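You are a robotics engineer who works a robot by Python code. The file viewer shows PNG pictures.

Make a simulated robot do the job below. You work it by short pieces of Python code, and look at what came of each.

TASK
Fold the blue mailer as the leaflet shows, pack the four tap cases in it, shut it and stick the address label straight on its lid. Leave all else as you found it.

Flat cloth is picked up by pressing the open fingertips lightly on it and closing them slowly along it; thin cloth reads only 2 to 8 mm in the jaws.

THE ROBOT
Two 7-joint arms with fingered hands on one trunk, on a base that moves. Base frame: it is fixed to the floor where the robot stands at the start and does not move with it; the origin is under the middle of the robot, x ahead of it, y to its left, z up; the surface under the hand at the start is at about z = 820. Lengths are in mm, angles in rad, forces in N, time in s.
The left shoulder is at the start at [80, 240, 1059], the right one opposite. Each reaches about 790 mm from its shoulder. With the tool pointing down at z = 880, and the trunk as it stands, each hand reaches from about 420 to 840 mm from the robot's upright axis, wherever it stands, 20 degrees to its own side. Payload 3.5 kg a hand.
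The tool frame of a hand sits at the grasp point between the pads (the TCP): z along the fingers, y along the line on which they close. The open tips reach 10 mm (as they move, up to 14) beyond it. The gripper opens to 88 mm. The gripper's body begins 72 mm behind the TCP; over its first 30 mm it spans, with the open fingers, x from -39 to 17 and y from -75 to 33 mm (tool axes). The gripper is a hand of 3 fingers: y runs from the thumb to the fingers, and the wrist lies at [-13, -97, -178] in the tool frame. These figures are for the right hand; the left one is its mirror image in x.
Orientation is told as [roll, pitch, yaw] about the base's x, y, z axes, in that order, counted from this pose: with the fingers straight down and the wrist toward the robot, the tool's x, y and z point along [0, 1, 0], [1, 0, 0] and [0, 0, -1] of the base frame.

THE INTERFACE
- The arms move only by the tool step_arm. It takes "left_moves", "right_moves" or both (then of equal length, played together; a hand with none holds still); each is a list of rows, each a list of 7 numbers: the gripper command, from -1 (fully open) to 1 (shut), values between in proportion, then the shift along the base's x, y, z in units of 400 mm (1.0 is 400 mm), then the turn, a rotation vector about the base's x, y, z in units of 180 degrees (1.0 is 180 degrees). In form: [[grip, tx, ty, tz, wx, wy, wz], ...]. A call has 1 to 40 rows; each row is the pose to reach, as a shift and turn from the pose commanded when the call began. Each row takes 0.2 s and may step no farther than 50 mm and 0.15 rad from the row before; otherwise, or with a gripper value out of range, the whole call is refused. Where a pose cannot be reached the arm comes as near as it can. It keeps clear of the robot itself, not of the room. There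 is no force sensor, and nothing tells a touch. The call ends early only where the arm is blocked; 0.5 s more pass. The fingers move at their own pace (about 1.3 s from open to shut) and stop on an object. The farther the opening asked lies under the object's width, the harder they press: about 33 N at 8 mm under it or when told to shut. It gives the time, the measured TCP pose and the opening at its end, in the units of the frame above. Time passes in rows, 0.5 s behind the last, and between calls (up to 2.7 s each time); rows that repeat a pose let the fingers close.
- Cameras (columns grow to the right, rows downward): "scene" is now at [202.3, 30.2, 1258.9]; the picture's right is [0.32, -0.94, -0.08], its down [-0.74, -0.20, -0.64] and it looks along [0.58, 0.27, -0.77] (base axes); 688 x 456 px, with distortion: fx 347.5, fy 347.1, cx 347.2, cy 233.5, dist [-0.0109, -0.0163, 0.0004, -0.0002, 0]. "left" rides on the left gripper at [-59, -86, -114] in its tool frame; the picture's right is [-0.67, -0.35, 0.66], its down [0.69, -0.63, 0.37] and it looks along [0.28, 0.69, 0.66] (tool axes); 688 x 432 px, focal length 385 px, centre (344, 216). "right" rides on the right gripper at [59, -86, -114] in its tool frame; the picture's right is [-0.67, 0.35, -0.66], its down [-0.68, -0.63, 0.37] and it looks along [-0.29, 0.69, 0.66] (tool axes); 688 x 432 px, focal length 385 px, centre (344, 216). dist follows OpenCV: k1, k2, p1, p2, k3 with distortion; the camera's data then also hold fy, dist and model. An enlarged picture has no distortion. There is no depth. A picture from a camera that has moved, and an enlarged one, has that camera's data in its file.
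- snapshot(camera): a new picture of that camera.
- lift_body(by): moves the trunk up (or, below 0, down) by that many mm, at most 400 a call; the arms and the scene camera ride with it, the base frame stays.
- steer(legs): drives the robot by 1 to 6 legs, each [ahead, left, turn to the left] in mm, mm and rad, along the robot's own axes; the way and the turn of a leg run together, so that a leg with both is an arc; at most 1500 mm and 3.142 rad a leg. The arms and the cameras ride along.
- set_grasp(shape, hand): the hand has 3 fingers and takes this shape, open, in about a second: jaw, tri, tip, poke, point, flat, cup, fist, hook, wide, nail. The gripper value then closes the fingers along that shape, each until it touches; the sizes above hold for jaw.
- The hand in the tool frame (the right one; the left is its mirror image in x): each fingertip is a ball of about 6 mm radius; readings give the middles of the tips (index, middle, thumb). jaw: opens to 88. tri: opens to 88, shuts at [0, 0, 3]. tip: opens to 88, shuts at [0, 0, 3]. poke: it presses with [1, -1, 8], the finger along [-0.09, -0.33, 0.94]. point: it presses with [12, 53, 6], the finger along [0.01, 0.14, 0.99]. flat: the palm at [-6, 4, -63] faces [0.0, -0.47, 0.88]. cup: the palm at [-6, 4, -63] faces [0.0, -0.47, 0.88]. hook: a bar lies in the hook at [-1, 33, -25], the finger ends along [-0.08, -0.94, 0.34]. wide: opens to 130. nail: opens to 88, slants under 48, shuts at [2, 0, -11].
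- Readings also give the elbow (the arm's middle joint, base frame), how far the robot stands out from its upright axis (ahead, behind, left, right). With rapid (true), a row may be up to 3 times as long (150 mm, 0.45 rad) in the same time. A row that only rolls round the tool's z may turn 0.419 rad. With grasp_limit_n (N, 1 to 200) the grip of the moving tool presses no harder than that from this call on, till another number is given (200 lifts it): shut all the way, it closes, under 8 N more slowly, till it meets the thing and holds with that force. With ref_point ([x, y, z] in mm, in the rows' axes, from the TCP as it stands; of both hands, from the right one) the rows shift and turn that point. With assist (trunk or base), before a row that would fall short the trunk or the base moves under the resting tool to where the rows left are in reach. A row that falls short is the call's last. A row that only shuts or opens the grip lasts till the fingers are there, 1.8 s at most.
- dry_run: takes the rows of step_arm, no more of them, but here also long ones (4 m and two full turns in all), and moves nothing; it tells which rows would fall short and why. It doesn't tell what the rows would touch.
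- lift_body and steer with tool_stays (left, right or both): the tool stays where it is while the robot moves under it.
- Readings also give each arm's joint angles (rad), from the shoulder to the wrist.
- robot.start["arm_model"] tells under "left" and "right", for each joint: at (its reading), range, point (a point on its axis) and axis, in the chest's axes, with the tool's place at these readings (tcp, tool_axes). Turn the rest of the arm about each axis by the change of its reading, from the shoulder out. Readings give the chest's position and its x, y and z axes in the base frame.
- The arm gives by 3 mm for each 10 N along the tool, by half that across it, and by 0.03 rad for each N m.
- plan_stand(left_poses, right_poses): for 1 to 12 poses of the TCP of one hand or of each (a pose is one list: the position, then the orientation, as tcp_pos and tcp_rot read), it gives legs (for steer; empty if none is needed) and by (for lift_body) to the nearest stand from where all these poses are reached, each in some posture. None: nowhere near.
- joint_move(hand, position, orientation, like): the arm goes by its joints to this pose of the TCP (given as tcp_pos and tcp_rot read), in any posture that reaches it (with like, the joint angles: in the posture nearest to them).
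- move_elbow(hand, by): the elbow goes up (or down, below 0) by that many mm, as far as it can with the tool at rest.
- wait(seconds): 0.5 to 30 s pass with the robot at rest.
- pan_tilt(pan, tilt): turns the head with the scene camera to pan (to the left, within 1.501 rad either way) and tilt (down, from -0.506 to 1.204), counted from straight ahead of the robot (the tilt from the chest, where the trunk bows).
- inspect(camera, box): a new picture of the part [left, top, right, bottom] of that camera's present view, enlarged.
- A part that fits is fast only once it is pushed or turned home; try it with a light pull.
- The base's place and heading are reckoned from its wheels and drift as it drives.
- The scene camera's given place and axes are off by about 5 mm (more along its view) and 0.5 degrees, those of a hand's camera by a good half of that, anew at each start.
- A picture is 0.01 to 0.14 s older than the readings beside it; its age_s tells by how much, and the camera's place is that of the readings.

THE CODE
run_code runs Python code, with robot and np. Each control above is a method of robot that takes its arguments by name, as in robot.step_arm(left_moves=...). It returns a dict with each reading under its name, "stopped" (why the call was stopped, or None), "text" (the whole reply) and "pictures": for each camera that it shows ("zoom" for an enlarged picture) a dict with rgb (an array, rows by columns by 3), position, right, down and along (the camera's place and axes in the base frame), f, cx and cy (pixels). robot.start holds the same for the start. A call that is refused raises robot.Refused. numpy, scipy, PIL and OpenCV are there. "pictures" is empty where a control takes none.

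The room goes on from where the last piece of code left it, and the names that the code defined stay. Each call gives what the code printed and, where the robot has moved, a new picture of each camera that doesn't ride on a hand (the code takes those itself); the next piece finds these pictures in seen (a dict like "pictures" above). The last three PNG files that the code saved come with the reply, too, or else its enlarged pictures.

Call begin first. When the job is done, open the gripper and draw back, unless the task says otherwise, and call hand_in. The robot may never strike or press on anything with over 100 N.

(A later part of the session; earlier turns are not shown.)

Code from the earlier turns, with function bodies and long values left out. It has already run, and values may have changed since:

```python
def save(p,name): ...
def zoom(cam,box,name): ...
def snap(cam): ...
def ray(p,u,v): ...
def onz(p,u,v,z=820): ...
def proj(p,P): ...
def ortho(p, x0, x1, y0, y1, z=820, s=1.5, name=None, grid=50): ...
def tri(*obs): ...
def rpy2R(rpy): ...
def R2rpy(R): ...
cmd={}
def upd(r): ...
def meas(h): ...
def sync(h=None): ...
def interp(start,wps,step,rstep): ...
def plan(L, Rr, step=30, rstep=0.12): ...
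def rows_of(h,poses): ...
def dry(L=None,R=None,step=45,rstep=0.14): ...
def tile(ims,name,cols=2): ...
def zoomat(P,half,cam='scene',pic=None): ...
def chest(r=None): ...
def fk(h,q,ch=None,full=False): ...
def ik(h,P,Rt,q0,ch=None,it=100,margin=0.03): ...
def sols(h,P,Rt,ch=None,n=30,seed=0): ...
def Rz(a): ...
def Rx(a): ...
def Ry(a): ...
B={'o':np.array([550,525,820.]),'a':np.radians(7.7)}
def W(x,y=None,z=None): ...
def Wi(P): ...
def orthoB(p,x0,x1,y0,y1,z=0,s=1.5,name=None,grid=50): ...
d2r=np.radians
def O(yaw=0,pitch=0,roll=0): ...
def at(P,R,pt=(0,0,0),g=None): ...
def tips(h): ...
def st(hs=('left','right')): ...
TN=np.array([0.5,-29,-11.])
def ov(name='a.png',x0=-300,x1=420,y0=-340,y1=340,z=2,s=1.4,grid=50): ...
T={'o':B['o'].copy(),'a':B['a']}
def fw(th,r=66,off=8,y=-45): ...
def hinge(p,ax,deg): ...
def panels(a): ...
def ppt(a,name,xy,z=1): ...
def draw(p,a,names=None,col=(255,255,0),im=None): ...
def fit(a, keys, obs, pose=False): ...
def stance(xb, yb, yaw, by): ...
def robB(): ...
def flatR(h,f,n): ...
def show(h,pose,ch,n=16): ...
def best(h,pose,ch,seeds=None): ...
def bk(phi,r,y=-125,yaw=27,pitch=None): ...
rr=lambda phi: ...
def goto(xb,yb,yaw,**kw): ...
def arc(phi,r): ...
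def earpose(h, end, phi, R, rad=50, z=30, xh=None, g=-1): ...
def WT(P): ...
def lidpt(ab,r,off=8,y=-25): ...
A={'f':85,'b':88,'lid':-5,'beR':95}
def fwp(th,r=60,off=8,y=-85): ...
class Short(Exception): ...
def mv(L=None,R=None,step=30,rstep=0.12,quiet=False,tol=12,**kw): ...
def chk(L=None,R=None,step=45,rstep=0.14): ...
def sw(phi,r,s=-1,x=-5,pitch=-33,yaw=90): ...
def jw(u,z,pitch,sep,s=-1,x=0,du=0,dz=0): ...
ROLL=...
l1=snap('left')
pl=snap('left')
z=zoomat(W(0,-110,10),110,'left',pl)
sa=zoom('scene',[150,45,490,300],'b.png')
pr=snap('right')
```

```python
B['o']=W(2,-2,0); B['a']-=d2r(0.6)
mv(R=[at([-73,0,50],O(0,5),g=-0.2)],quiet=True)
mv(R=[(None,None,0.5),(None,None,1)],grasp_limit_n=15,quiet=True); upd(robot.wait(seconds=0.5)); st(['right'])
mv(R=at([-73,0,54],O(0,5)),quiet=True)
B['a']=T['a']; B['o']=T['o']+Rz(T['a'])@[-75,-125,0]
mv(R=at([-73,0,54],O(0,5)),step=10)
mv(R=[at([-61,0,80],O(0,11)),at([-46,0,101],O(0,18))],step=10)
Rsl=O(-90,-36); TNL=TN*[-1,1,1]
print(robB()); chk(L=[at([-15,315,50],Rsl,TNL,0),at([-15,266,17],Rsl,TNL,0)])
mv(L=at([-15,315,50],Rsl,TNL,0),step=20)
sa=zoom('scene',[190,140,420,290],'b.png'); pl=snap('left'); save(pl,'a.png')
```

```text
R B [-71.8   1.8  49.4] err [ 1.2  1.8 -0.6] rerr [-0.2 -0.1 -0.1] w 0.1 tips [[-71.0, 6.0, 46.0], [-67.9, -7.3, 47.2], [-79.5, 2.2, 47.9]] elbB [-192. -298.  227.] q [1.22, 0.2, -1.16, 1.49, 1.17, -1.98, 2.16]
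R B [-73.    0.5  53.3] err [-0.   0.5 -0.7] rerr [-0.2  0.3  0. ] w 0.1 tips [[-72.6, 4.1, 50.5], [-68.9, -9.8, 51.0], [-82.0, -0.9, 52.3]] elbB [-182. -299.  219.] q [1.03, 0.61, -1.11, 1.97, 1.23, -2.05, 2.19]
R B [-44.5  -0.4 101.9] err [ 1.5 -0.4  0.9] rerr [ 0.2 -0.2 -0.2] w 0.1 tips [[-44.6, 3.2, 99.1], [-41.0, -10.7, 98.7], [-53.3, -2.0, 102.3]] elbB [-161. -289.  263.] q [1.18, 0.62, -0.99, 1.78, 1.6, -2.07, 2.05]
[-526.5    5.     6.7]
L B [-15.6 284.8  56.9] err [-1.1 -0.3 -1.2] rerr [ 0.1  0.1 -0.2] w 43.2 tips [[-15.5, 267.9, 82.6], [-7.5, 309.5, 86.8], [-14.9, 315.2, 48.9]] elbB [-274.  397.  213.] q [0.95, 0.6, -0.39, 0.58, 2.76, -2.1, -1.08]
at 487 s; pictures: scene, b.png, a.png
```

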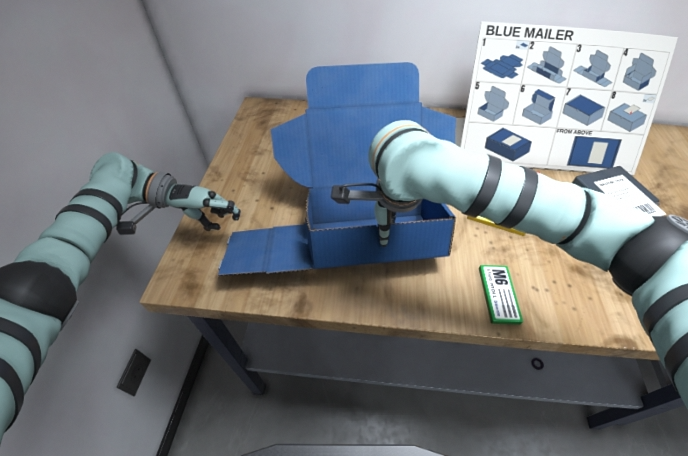

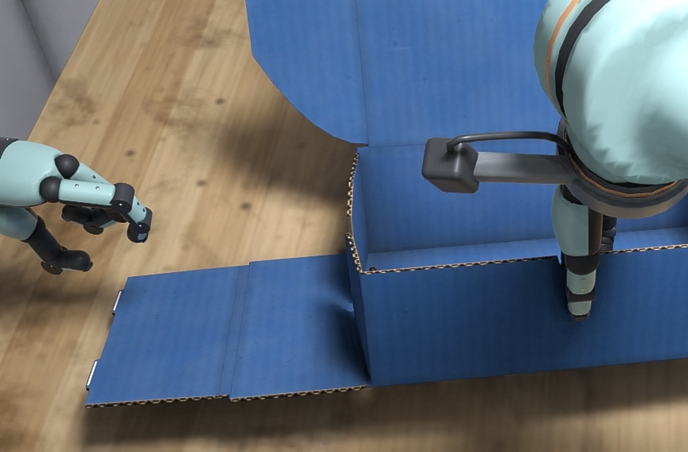

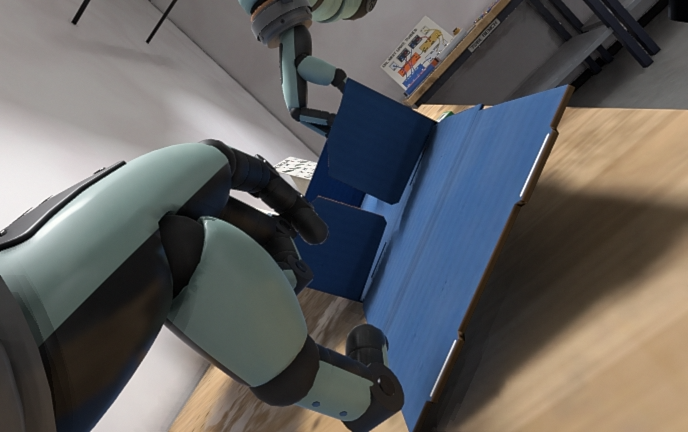

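```python
for n,a_,b_ in (('front outer',(87,407),(571,86)),('strip front',(229,400),(483,106)),('crease front',(370,385),(436,121)),('wall top',(364,272),(346,79)),('back tab',(113,318),(461,336))):
    X,e=tri((sa,*a_),(pl,*b_)); print(n,Wi(X),e)
print(tips('left'),proj(sa,W(tips('left'))),proj(pl,W(tips('left'))))
```

```text
front outer [-121.5  269.7   52.9] [0.8, 1.6]
strip front [-108.3  191.    55. ] [1.8, 2.0]
crease front [-89.4 113.6  57.1] [3.6, 2.8]
wall top [-65.  116.  128.6] [2.9, 2.0]
back tab [-34.  293.8  17.6] [3.8, 6.8]
[[-15.5 267.9  82.6]
 [ -7.5 309.5  86.8]
 [-14.9 315.2  48.9]] [[136.  230. ]
 [ 71.8 209.4]
 [ 77.2 257.5]] [[316.9 230.3]
 [270.3 279.7]
 [368.7 348.7]]
at 487 s; pictures: none, as the robot has not moved
```

```python
Pp=W(-48,0,0); B['a']+=d2r(11.6); B['o']=Pp-Rz(B['a'])@[-48,0,0]
print(Wi(tri((sa,87,407),(pl,571,86))[0]),Wi(tri((sa,370,385),(pl,436,121))[0]))
mv(L=[at([-15,312,50],Rsl,TNL,0),at([-15,300,22],Rsl,TNL,0),at([-15,294,16],Rsl,TNL,0)],step=12); p1=snap('left')
mv(L=[at([-15,268,16],Rsl,TNL,0)],step=7)
sa=zoom('scene',[190,140,420,290],'b.png'); pl=snap('left'); tile([p1['rgb'],pl['rgb']],'a.png')
```

```text
[-65.8 279.   52.9] [-65.7 119.6  57.1]
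L B [-19.5 264.3  23.5] err [ 1.  -0.3 -0.6] rerr [ 0.1  0.1 -0.1] w 43.2 tips [[-22.8, 247.7, 49.2], [-6.7, 286.9, 53.4], [-12.8, 293.9, 15.5]] elbB [-259.  459.  149.] q [0.63, 0.58, -0.2, 1.04, 2.57, -2.0, -0.98]
L B [-21.3 239.5  24.6] err [-0.7  0.9  0.5] rerr [ 0.1  0.1 -0.2] w 43.1 tips [[-24.5, 223.0, 50.3], [-8.4, 262.2, 54.5], [-14.5, 269.2, 16.6]] elbB [-255.  449.  145.] q [0.63, 0.54, -0.2, 1.09, 2.51, -1.94, -0.97]
at 491 s; pictures: scene, b.png, a.png
```

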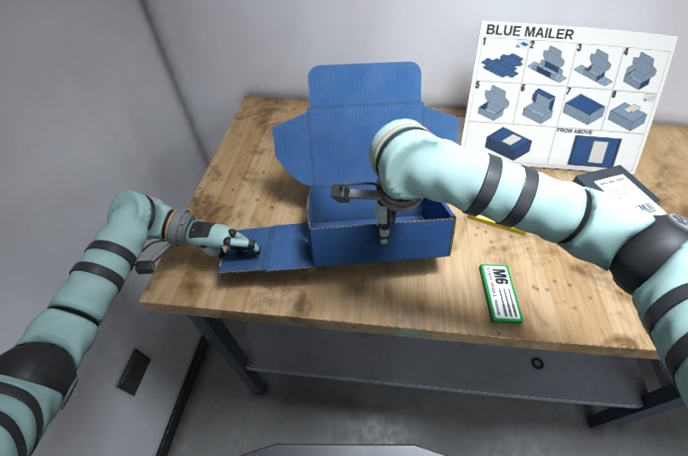

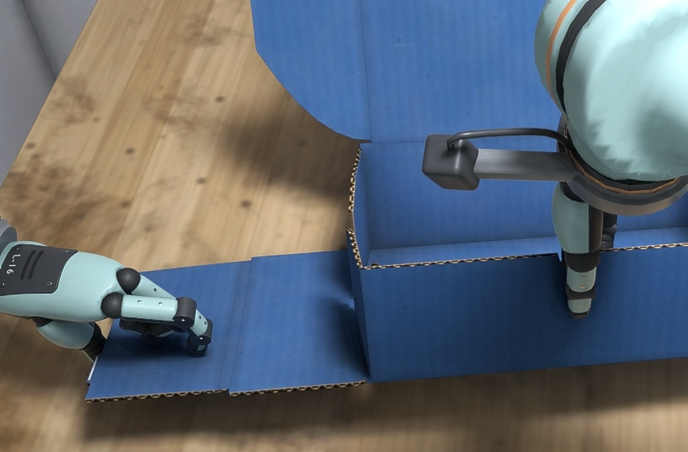

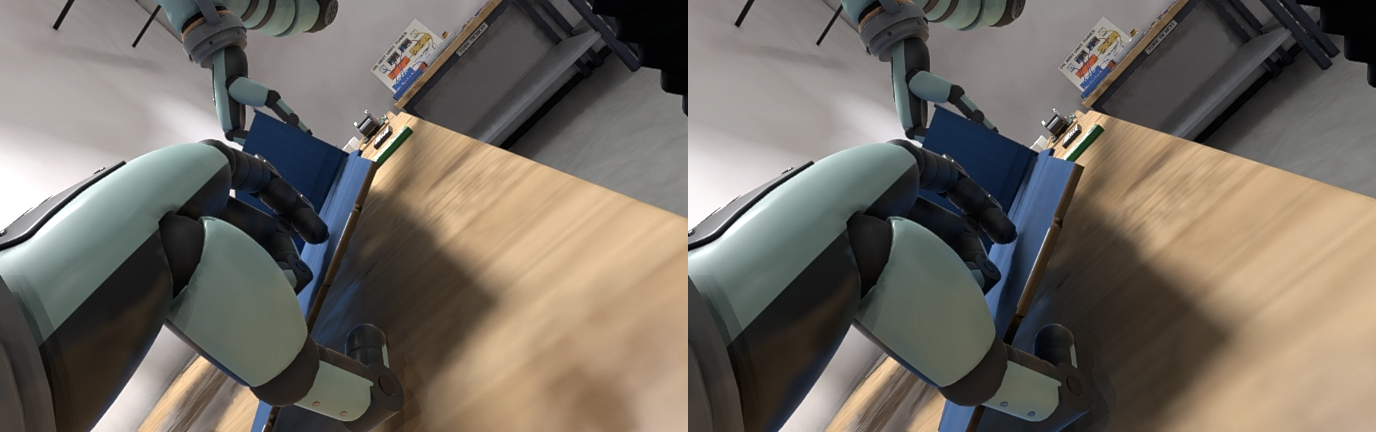

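```python
mv(R=[at([-63,0,80],O(-11.6,11)),at([-75,0,52],O(-11.6,5))],L=[at([-15,267,22],O(-96,-36),TNL,0),at([-12,266,28],O(-90,-36),TNL,0)],step=10,quiet=True)
mv(R=[(None,None,0.4),(None,None,0.0)],quiet=True,grasp_limit_n=200)
mv(R=[at([-75,0,105],O(-11.6,0),g=0),at([-15,-50,125],O(85),g=-0.7),at([-5,-50,90],O(85),g=-0.7)],quiet=True)
sa=zoom('scene',[190,140,500,345],'b.png'); pr=snap('right'); a=dict(A,sL=12,iL=4); tile([draw(sa,a),draw(pr,a)],'a.png')
```

```text
at 499 s; pictures: scene, b.png, a.png
```

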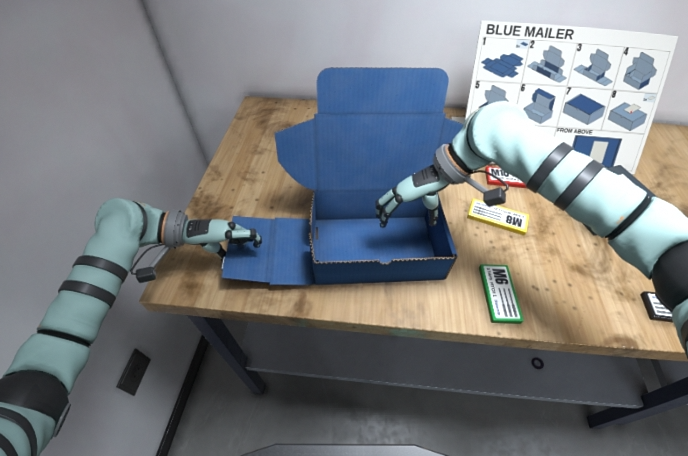

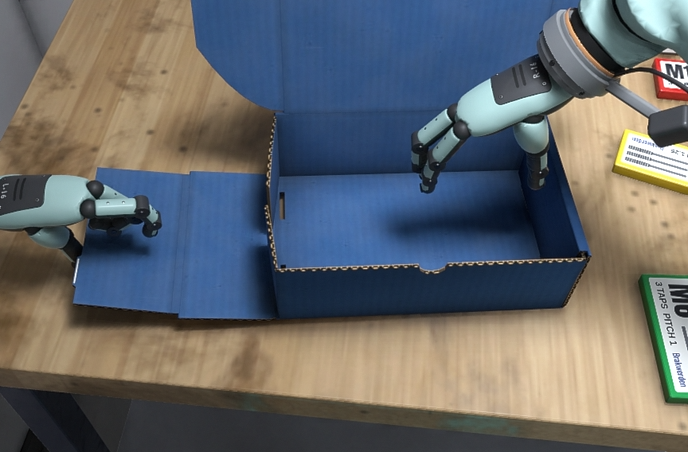

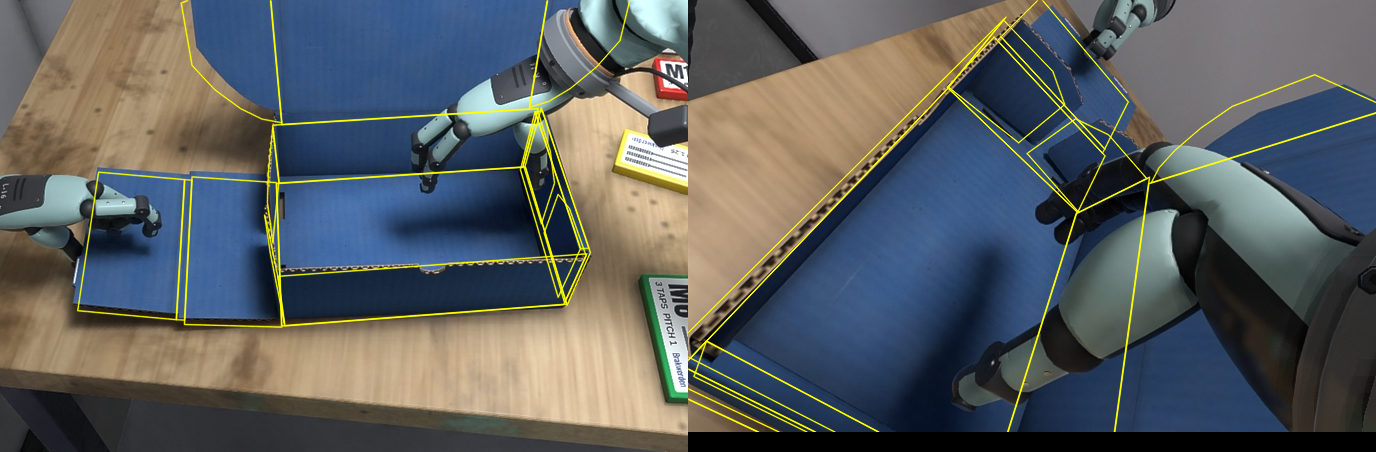

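```python
mv(R=[at([0,-50,25],O(85),g=-0.7),at([0,-50,2],O(85),g=-0.7)],step=9)
sa=zoom('scene',[190,140,500,345],'b.png'); pl=snap('left'); save(pl,'a.png')
```

```text
R B [  1.1 -49.1   8.9] err [1.1 0.9 6.9] rerr [ 0.8 -0.1  0.2] w 74.1 tips [[0.0, -5.5, 7.5], [13.7, -7.1, 8.1], [-2.9, -94.3, 5.9]] elbB [-248. -277.  217.] q [0.97, 0.63, -0.84, 1.23, 1.99, -1.37, -0.68]
at 502 s; pictures: scene, b.png, a.png
```

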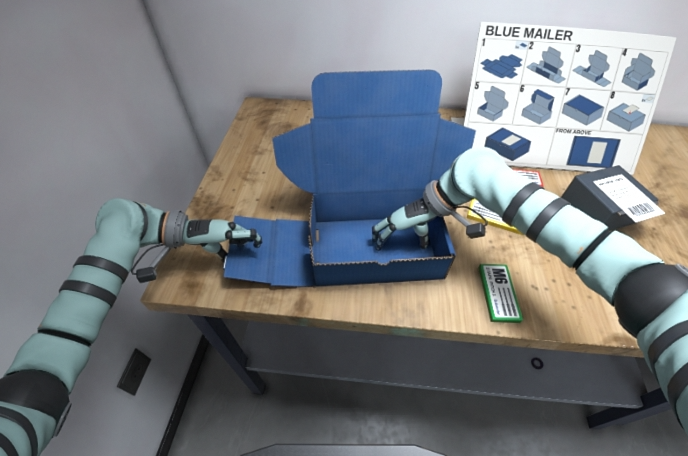

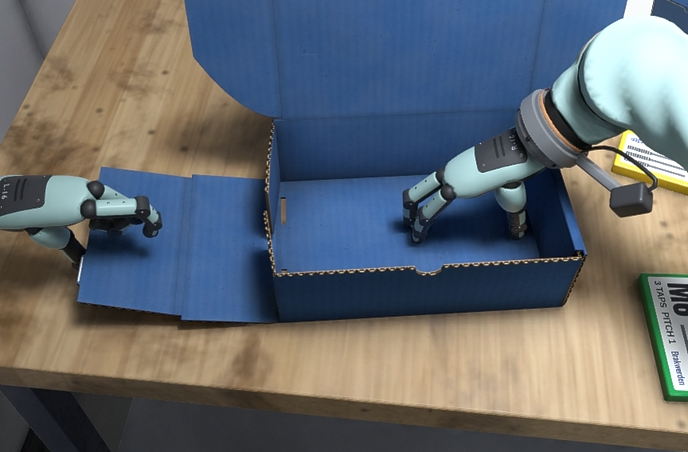

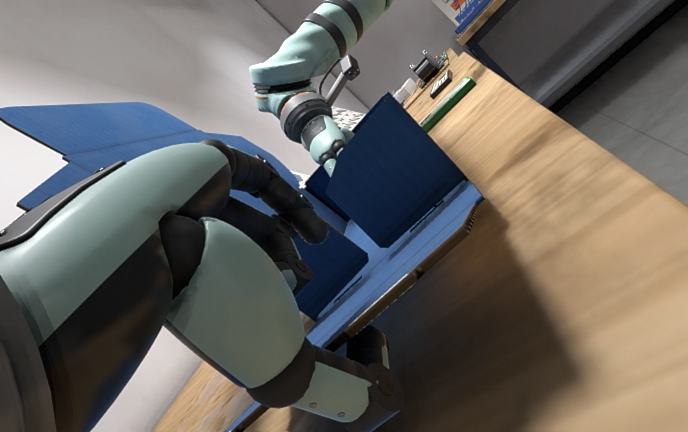

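```python
a=dict(A,sL=12,iL=4)
fit(a,['f','b','sL'],[(sa,'floor',(-76,119),(279,322)),(sa,'floor',(-76,-119),(563,307)),(sa,'f',(-153,116.5),(274,272)),(sa,'f',(-153,-116.5),(582,258)),(sa,'b',(153,116.5),(274,120)),(sa,'sL',(-77,197),(181,320)),(sa,'sL',(77,197),(193,175))],pose=True)
st(['left'])
path=[sw(f,r,s=1) for f,r in ((17,149),(25,147),(33,145),(42,143),(51,141),(60,139),(68,138),(76,137),(84,136),(92,135),(100,134))]
chk(L=path)
mv(L=path,step=12); s1=zoom('scene',[230,140,460,292],'b.png'); p1=snap('right')
mv(L=[sw(f,r,s=1) for f,r in ((88,137),(76,140),(64,143),(54,147),(50,160),(48,200),(48,240))],step=15,quiet=True)
upd(robot.set_grasp(shape='jaw',hand='left')); cmd['left'][2]=-1; st()
sa=zoom('scene',[230,140,460,292],'b.png'); pl=snap('left'); a.update(sL=55,iL=8); tile([s1['rgb'],p1['rgb'],draw(sa,a),draw(pl,a,['sL','iL','tL'])],'a.png')
```

```text
['f', 'b', 'sL'] [88.7 86.7  9.3 -0.8  1.3 -1.6] res [-1.2 -0.1 -0.1  0.1 -0.3  0.5  0.9 -0.7 -0.1 -0.   0.1  0.2  0.7 -0.1]
L B [-19.4 234.9  36.6] err [-2.3  0.5  0.5] rerr [ 0.1  0.1 -0. ] w 43.8 tips [[-18.8, 218.0, 62.2], [-12.1, 259.9, 66.6], [-20.4, 265.7, 28.7]] elbB [-299.  448.  127.] q [0.52, 0.54, -0.13, 1.27, 2.34, -1.69, -0.93]
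L B [ -7.4  65.2 140. ] err [-2.9 -0.3  0.5] rerr [ 0.2 -0.1  0.2] w 44.4 tips [[-7.3, 46.9, 164.7], [0.4, 88.3, 171.3], [-8.1, 94.4, 132.6]] elbB [-233.  378.  155.] q [0.78, 0.38, -0.32, 1.47, 2.0, -1.44, -0.56]
L B [ -4.6 247.6 184.5] err [-0.1 -1.7 -1.4] rerr [0.1 0.  0. ] w 80.6 tips [[-9.7, 206.1, 207.9], [4.9, 206.5, 205.6], [-5.7, 286.8, 156.3]] elbB [-259.  491.  191.] q [0.7, 0.76, -0.15, 1.47, 2.48, -1.71, -0.58]
R B [  2.6 -52.5  11.1] err [ 0.3 -1.2  9.1] rerr [ 1.1 -0.3  0.3] w 74.9 tips [[0.2, -9.0, 9.9], [13.9, -10.8, 7.7], [-0.4, -96.9, 6.8]] elbB [-243. -288.  215.] q [0.97, 0.63, -0.84, 1.23, 2.0, -1.37, -0.69]
at 512 s; pictures: scene, b.png, a.png
```

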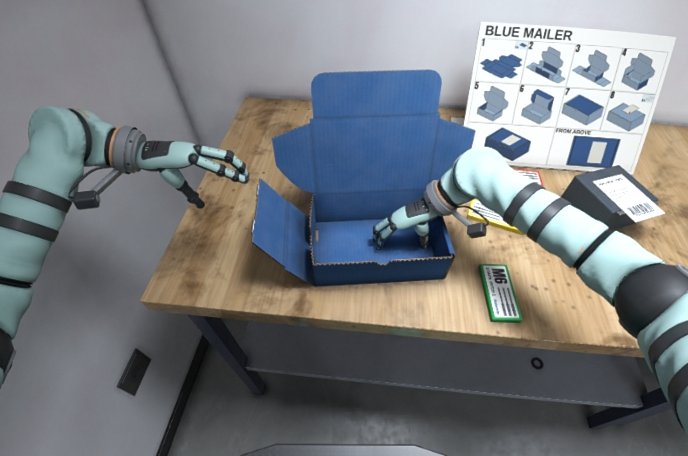

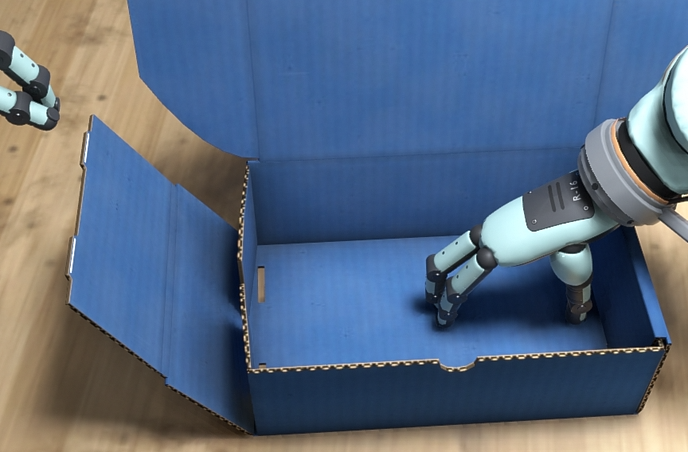

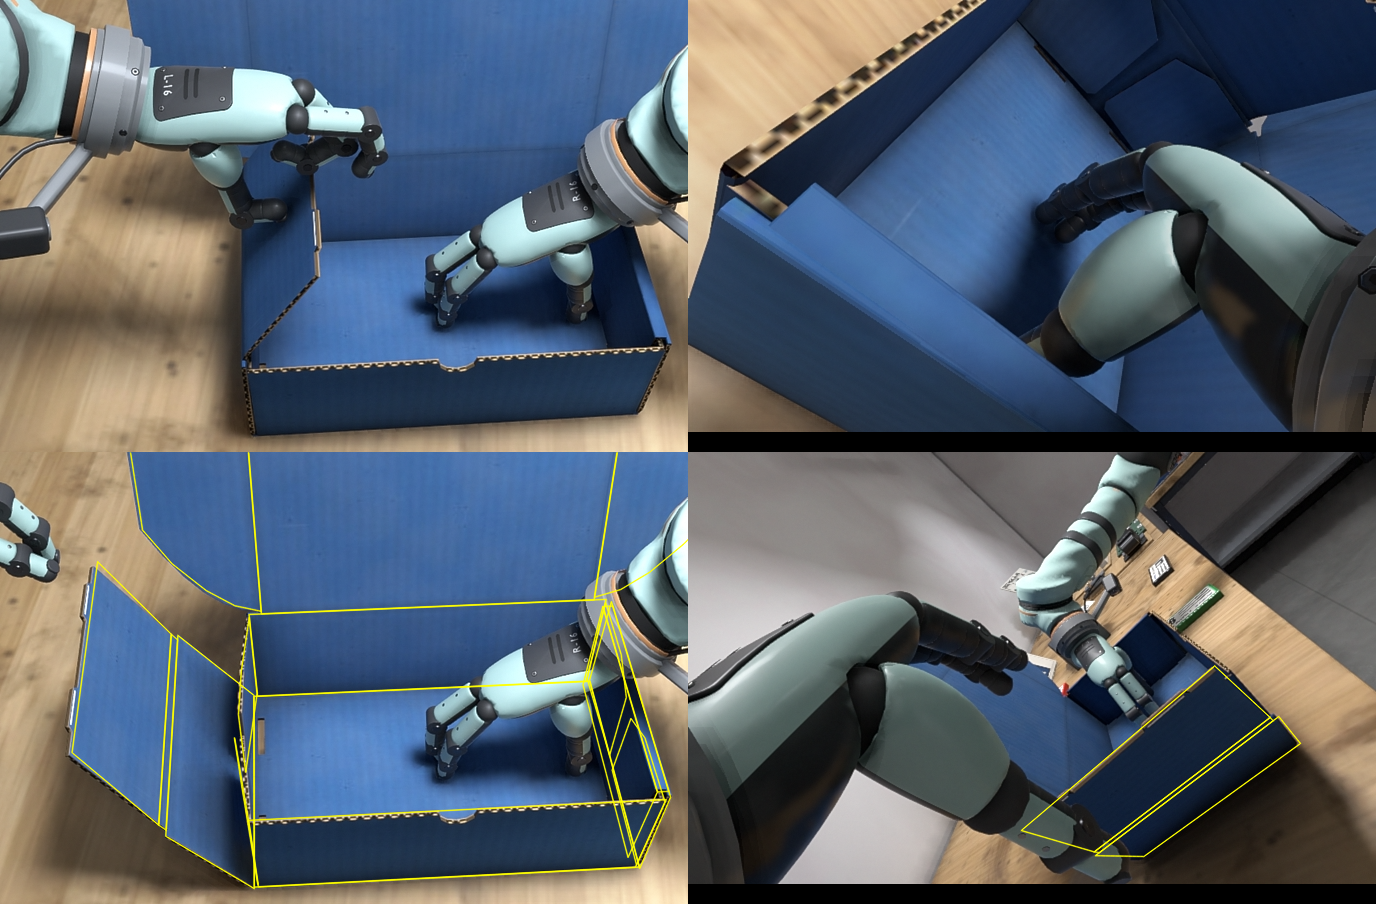

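```python
ROLL2=[(-80,117,-45,100),(-58,130,-46,100),(-34,138,-47,100),(-7,141,-48,100),(20,138,-48,100),(41,126,-48,92),(52,109,-42,80),(55,90.6,-30,71.5)]
pre=[jw(-135,175,-42,100,s=1),jw(-128,122,-45,100,s=1)]
chk(L=pre+[jw(*p,s=1) for p in ROLL2+ROLL[8:]])
mv(L=pre,step=20,quiet=True)
mv(L=[jw(*p,s=1,x=1) for p in ROLL2],step=8,rstep=0.07); st(['right'])
sa=zoom('scene',[230,140,460,292],'b.png'); pr=snap('right'); pl=snap('left'); a.update(sL=90,iL=90); tile([draw(sa,a),pl['rgb'],pr['rgb']],'a.png')
```

```text
L B [-1.3 96.4 75. ] err [-0.3  0.2  0.1] rerr [-0.  -0.1  0.3] w 63.3 tips [[-6.4, 62.7, 89.6], [9.3, 62.3, 90.8], [-1.1, 125.1, 54.7]] elbB [-250.  386.  137.] q [0.71, 0.37, -0.3, 1.35, 2.01, -1.48, -0.72]
R B [  2.8 -52.5  11. ] err [ 0.6 -1.2  9. ] rerr [ 0.7 -0.   0. ] w 72.8 tips [[0.7, -9.0, 9.5], [14.3, -10.3, 8.2], [0.9, -94.6, 8.0]] elbB [-243. -288.  215.] q [0.98, 0.63, -0.84, 1.23, 1.99, -1.37, -0.68]
at 521 s; pictures: scene, b.png, a.png
```

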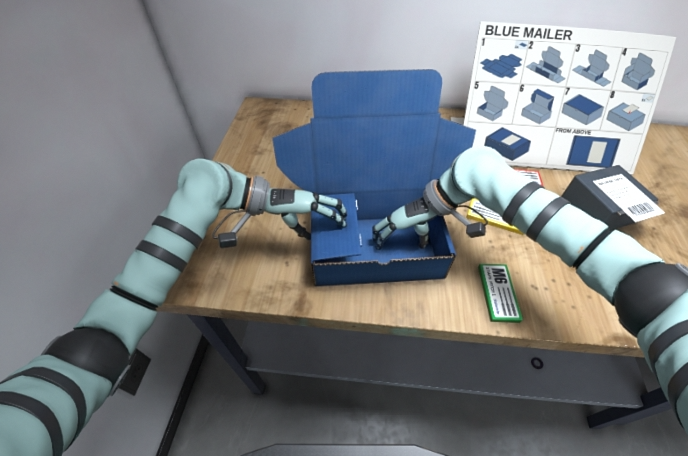

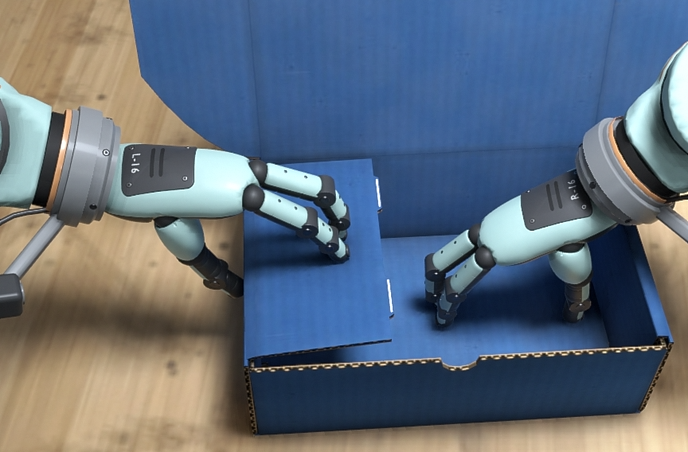

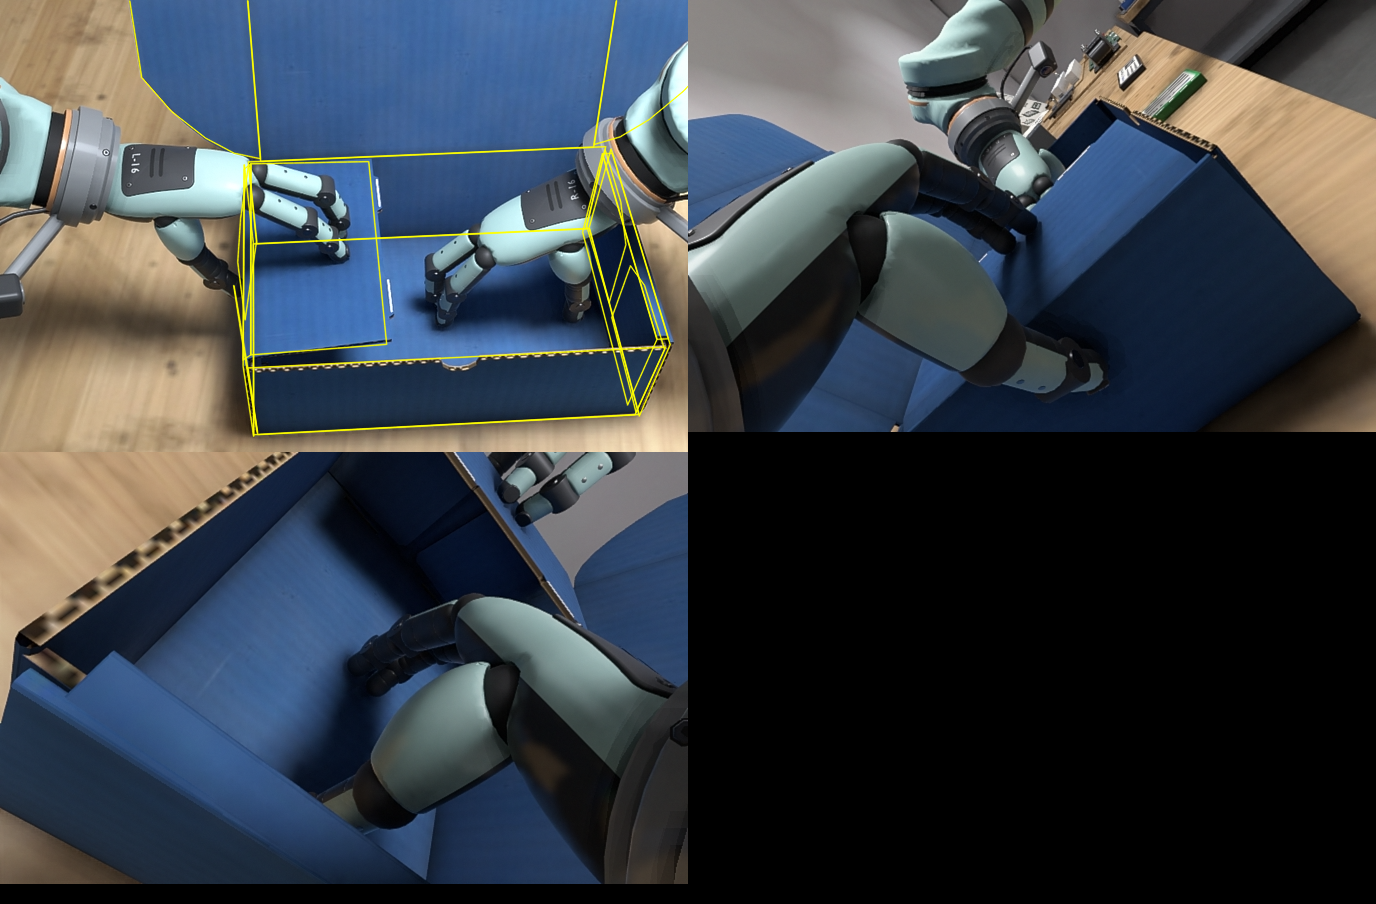

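```python
mv(L=[jw(*p,s=1,x=2) for p in ROLL[8:11]],step=5,rstep=0.06)
mv(L=[jw(*p,s=1,x=2) for p in ROLL[11:]],step=3,rstep=0.06)
mv(L=[jw(10,34,0,13,s=1,x=2),jw(9.5,34,0,12,s=1,x=2)],step=3); upd(robot.wait(seconds=1.2)); st(['left'])
pr=snap('right'); z0=zoomat(W(0,110,10),110,'right',pr)
mv(L=[(None,None,0.75),(None,None,0.5),(None,None,0.3)]); upd(robot.wait(seconds=0.7))
z=zoomat(W(0,110,10),110,'right',pr); sa=zoom('scene',[260,160,460,292],'b.png'); tile([z0['rgb'],z['rgb']],'a.png')
```

```text
L B [ -0.  103.2  43.8] err [-0.  -1.6 -0.3] rerr [ 0.2 -0.1  0.1] w 33.9 tips [[-5.1, 80.3, 42.5], [9.7, 81.0, 43.5], [-0.0, 123.9, 40.1]] elbB [-220.  383.  169.] q [0.86, 0.43, -0.53, 1.37, 1.76, -1.56, -0.42]
L B [ -1.1 111.4  40.1] err [-1.1 -4.4  3.6] rerr [-0.5 -0.3  0.2] w 21.0 tips [[-6.5, 95.1, 36.5], [8.9, 94.9, 37.7], [-1.5, 125.2, 39.2]] elbB [-214.  384.  174.] q [0.88, 0.45, -0.57, 1.37, 1.74, -1.6, -0.37]
L B [ -1.5 111.6  40.1] err [-1.5 -3.9  3.6] rerr [-0.6 -0.3  0.2] w 20.0 tips [[-4.9, 95.3, 38.7], [7.7, 96.2, 37.8], [-1.2, 122.9, 39.3]] elbB [-212.  386.  176.] q [0.88, 0.45, -0.57, 1.38, 1.74, -1.6, -0.37]
L B [  0.1 112.6  40.2] err [ 0.1 -2.9  3.7] rerr [-0.6 -0.3  0.3] w 18.5 tips [[-6.8, 97.9, 37.3], [9.5, 96.9, 39.1], [-1.1, 124.5, 38.9]] elbB [-212.  386.  176.] q [0.88, 0.45, -0.57, 1.38, 1.74, -1.59, -0.37]
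L B [ -0.9 114.8  36.2] err [-0.9 -0.7 -0.3] rerr [ 0.   0.3 -0.1] w 35.3 tips [[-5.4, 91.2, 33.2], [7.9, 90.2, 33.2], [-1.1, 136.5, 34.2]] elbB [-213.  387.  174.] q [0.88, 0.45, -0.57, 1.36, 1.74, -1.6, -0.38]
at 530 s; pictures: scene, b.png, a.png
```

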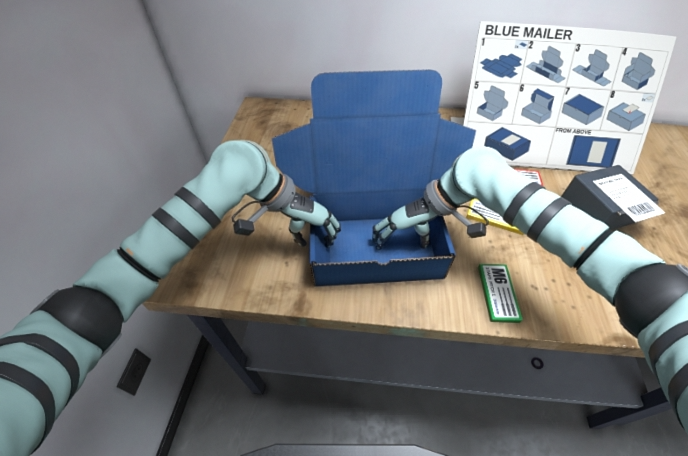

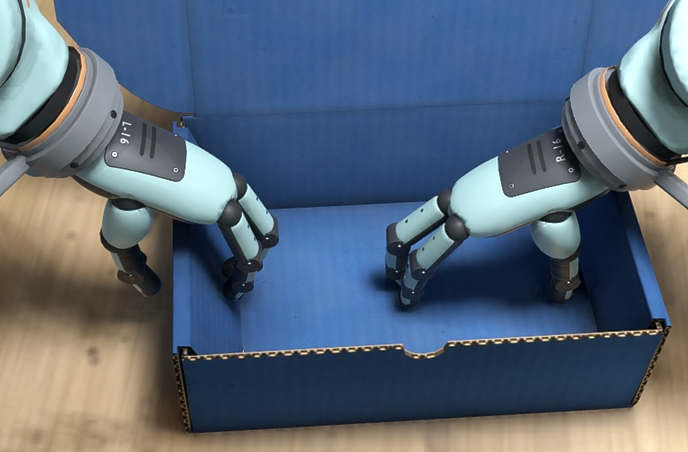

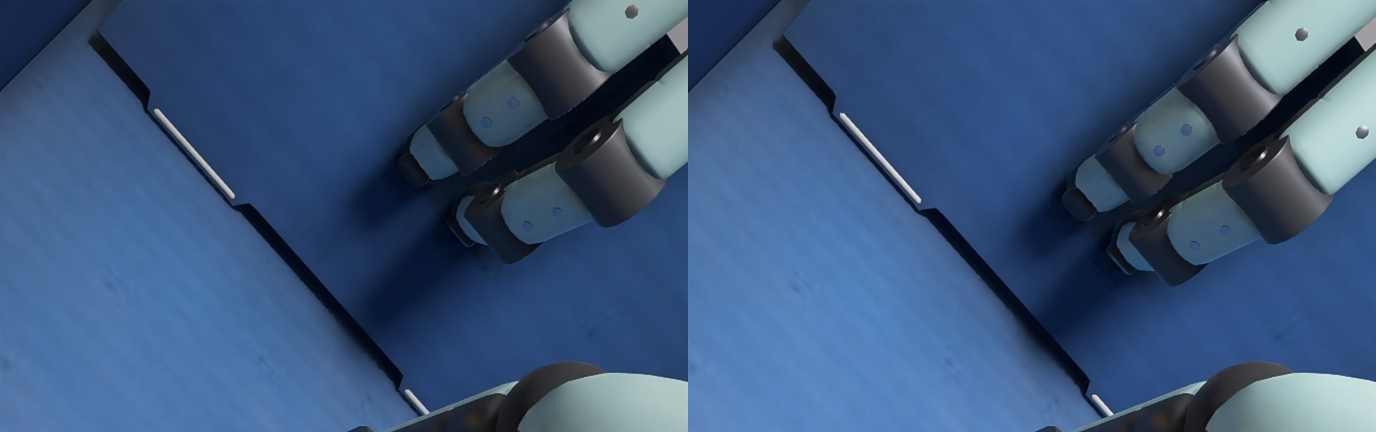

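```python
Rj=O(-90)
mv(L=[at([2,111,36],Rj,g=0.1),at([2,111,29],Rj,g=0.1)],step=4)
mv(L=[at([2,112,29],Rj,g=0.6),at([2,114,30],Rj,g=1),at([2,115,31],Rj,g=1)],step=4); upd(robot.wait(seconds=1.0)); st(['left'])
z0=zoomat(W(0,110,10),110,'right',pr)
mv(L=[at([2,116,33],Rj,g=1)],step=4); upd(robot.wait(seconds=1.0)); st(['left'])
z=zoomat(W(0,110,10),110,'right',pr); sa=zoom('scene',[260,160,460,292],'b.png'); tile([z0['rgb'],z['rgb']],'a.png')
```

```text
L B [  2.2 110.9  28.6] err [ 0.2 -0.1 -0.4] rerr [ 0.   0.3 -0.1] w 40.4 tips [[-1.9, 82.8, 24.3], [11.8, 83.6, 25.1], [1.4, 136.6, 25.0]] elbB [-214.  379.  176.] q [0.88, 0.43, -0.58, 1.33, 1.72, -1.59, -0.4]
L B [  2.7 115.4  29.1] err [ 0.7  0.4 -1.9] rerr [ 0.   0.3 -0.1] w 24.8 tips [[-1.4, 87.3, 24.8], [11.7, 87.8, 24.8], [2.0, 125.8, 25.8]] elbB [-215.  384.  176.] q [0.88, 0.44, -0.57, 1.34, 1.73, -1.59, -0.4]
L B [  2.8 119.8  27.6] err [ 0.8  4.8 -3.4] rerr [ 0.2  0.3 -0.1] w 14.7 tips [[-1.8, 104.7, 25.3], [12.1, 104.2, 26.2], [2.2, 119.6, 28.1]] elbB [-218.  386.  176.] q [0.87, 0.44, -0.57, 1.34, 1.73, -1.6, -0.4]
L B [  2.7 119.7  28.1] err [ 0.7  3.7 -4.9] rerr [ 0.3  0.3 -0. ] w 13.7 tips [[-3.3, 104.8, 25.9], [12.1, 104.1, 25.9], [2.1, 119.5, 28.6]] elbB [-218.  386.  176.] q [0.87, 0.44, -0.57, 1.34, 1.73, -1.6, -0.4]
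L B [  2.6 119.6  28.1] err [ 0.6  3.6 -4.9] rerr [0.3 0.2 0. ] w 13.8 tips [[-3.4, 104.7, 25.8], [11.8, 103.6, 26.8], [1.1, 121.1, 27.8]] elbB [-218.  386.  176.] q [0.87, 0.44, -0.57, 1.34, 1.73, -1.6, -0.39]
at 535 s; pictures: scene, b.png, a.png
```

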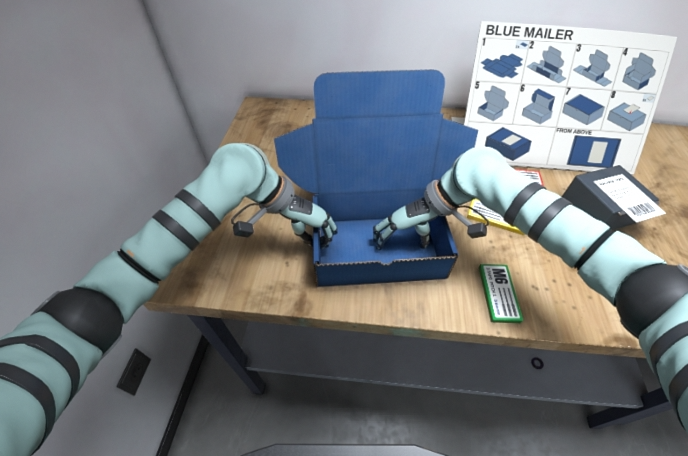

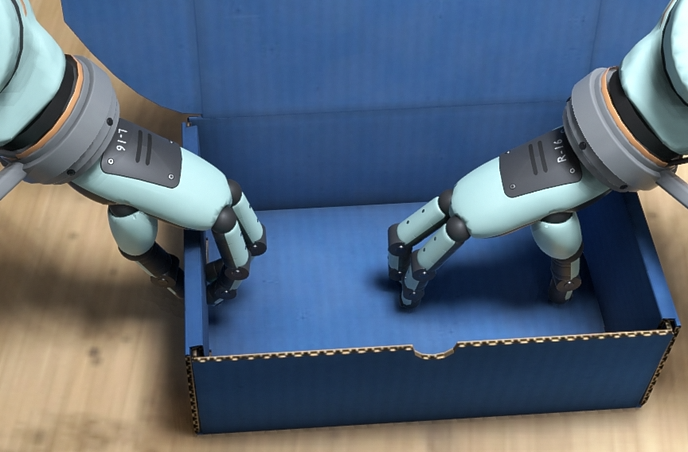

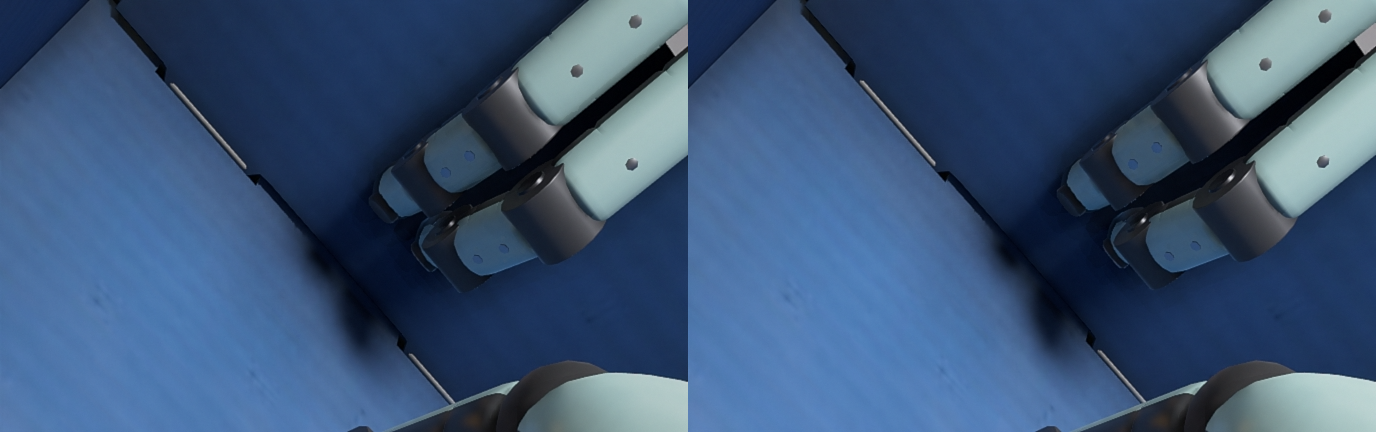

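```python
mv(L=[at([2,116,29],Rj,g=0.8),at([2,115,29],Rj,g=0.5),at([2,115,29],Rj,g=0.25)],step=4); upd(robot.wait(seconds=0.7))
z=zoomat(W(0,110,10),110,'right',pr)
mv(L=[at([2,115,110],Rj),at([-10,170,160],O(-80,-5))],R=[at([0,-50,110],O(85)),at([-10,-150,160],O(80,-5))],quiet=True)
pl=snap('left'); pr=snap('right'); sa=zoom('scene',[280,160,480,300],'b.png')
tile([z['rgb'],zoomat(W(0,-110,20),110,'left',pl)['rgb'],zoomat(W(0,110,20),110,'right',pr)['rgb'],pr['rgb']],'a.png')
```

```text
L B [  0.5 115.2  27.8] err [-1.5  0.2 -1.2] rerr [ 0.2  0.1 -0.1] w 33.8 tips [[-4.3, 91.8, 24.1], [9.3, 92.3, 24.6], [0.7, 139.5, 25.3]] elbB [-216.  382.  176.] q [0.87, 0.44, -0.57, 1.34, 1.73, -1.59, -0.4]
at 540 s; pictures: scene, b.png, a.png
```

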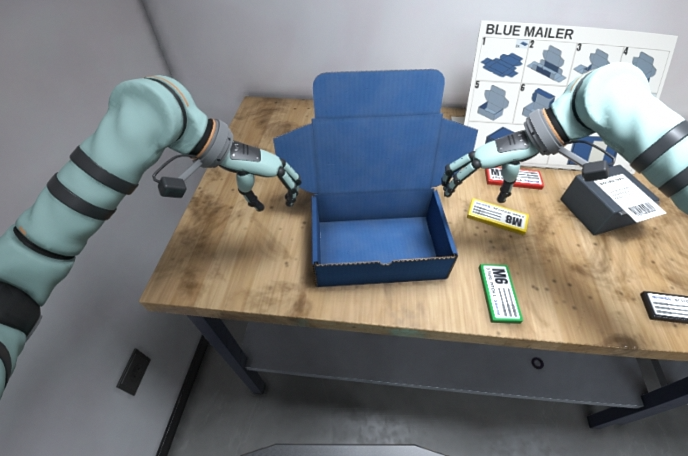

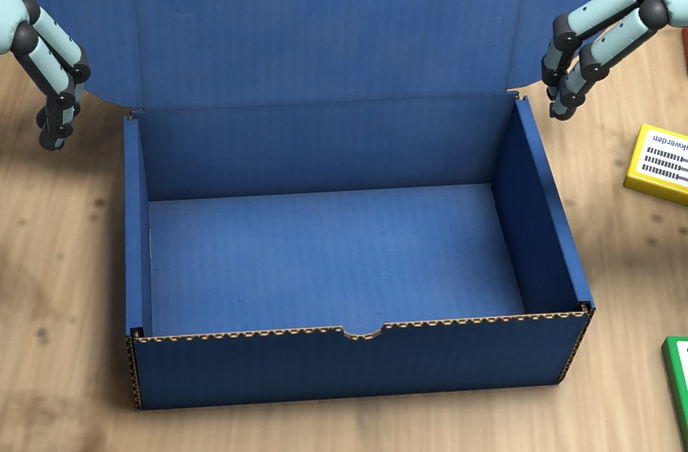

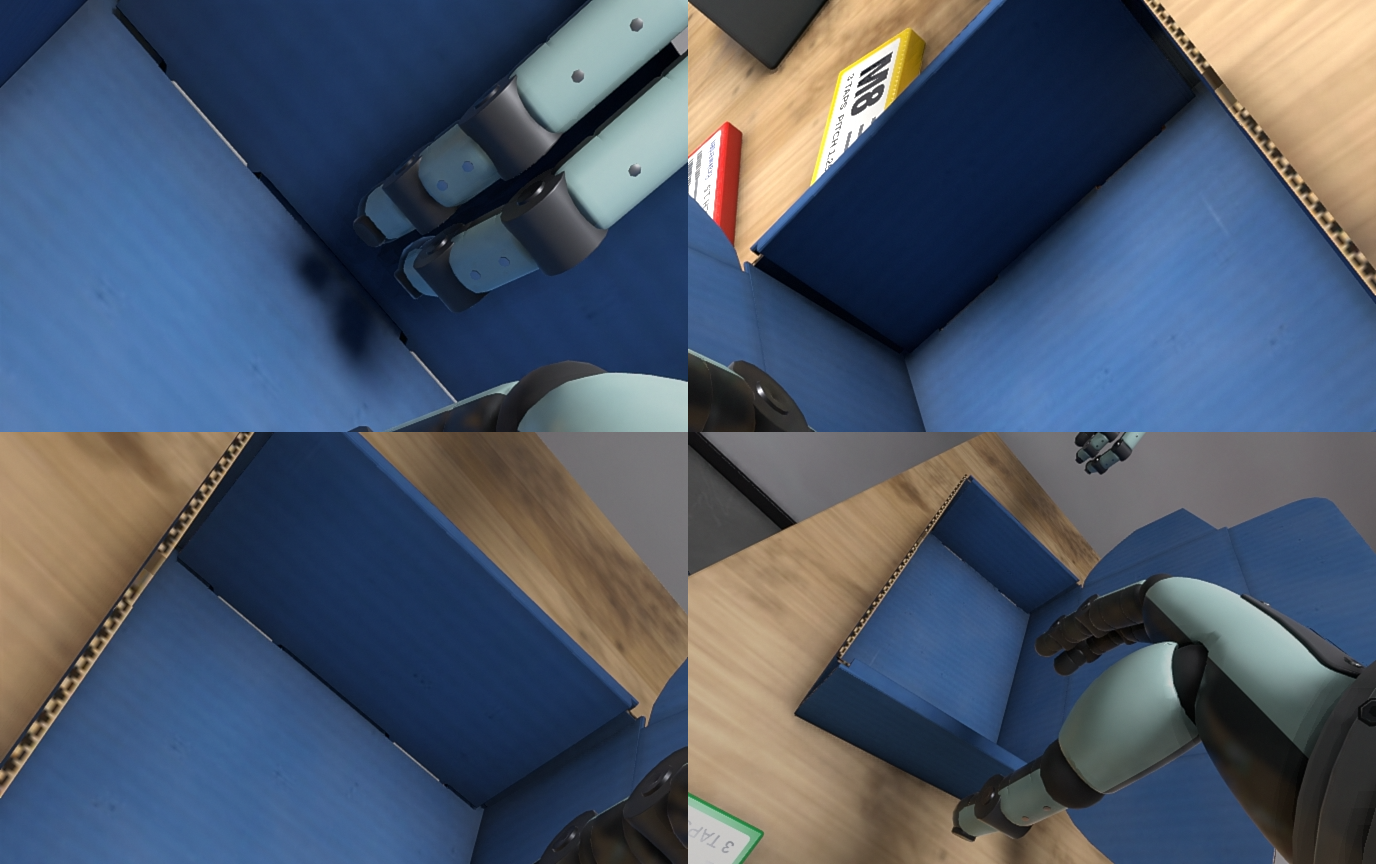

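```python
def gam(im,g=0.55): return (255*(np.asarray(im)/255.)**g).astype(np.uint8)
tile([gam(zoomat(W(40,-111,3),45,'left',pl)['rgb']),gam(zoomat(W(-40,-111,3),45,'left',pl)['rgb']),gam(zoomat(W(-40,111,3),45,'right',pr)['rgb']),gam(zoomat(W(40,111,3),45,'right',pr)['rgb'])],'a.png')
A.update(sL=90,iL=180,beL=90,feL=90,b=89,f=89)
fit(A,['f','b'],[(sa,'floor',(-77,119),(138,410)),(sa,'floor',(-77,-119),(559,383)),(sa,'f',(-153,116.5),(134,340)),(sa,'f',(-153,-116.5),(588,312)),(sa,'lid',(153,108.5),(143,111)),(sa,'lid',(153,-108.5),(507,93))],pose=True)
```

```text
['f', 'b'] [87.1 87.7  1.4 -3.3  0.7] res [ 1.  -0.3 -0.7  0.5 -0.6 -0.5  0.9  0.3  0.3  0.4 -1.  -0.1]
at 540 s; pictures: a.png
```

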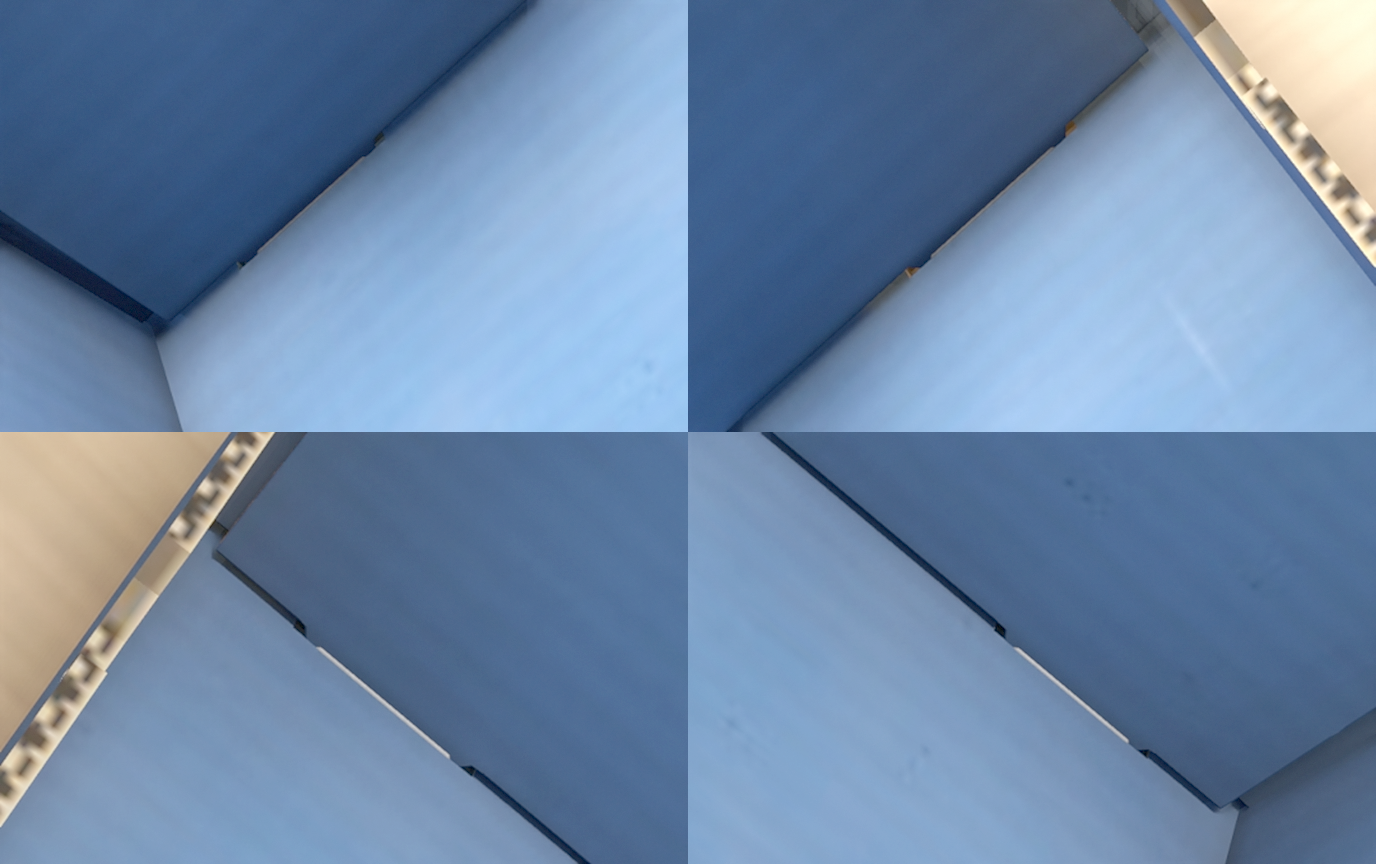

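```python
mv(L=at([-120,260,200],O(-60,-5),g=-0.6),R=at([-230,-200,260],O(50,0),g=-1),quiet=True)
upd(robot.pan_tilt(pan=-0.55,tilt=0.7))
ps=snap('scene')
BX=dict(B)
def useT(): B['o']=T['o'].copy(); B['a']=T['a']
def useB(): B['o']=BX['o'].copy(); B['a']=BX['a']
useT()
zc=ov('a.png',x0=-240,x1=330,y0=-850,y1=-200,z=14,s=1.7)
print(WT(BX['o']),np.degrees(BX['a']-T['a']),robB())
```

```text
[ -75.1 -117.2    0. ] 10.694204782909551 [-601.5 -120.     6.7]
at 545 s; pictures: scene, a.png
```

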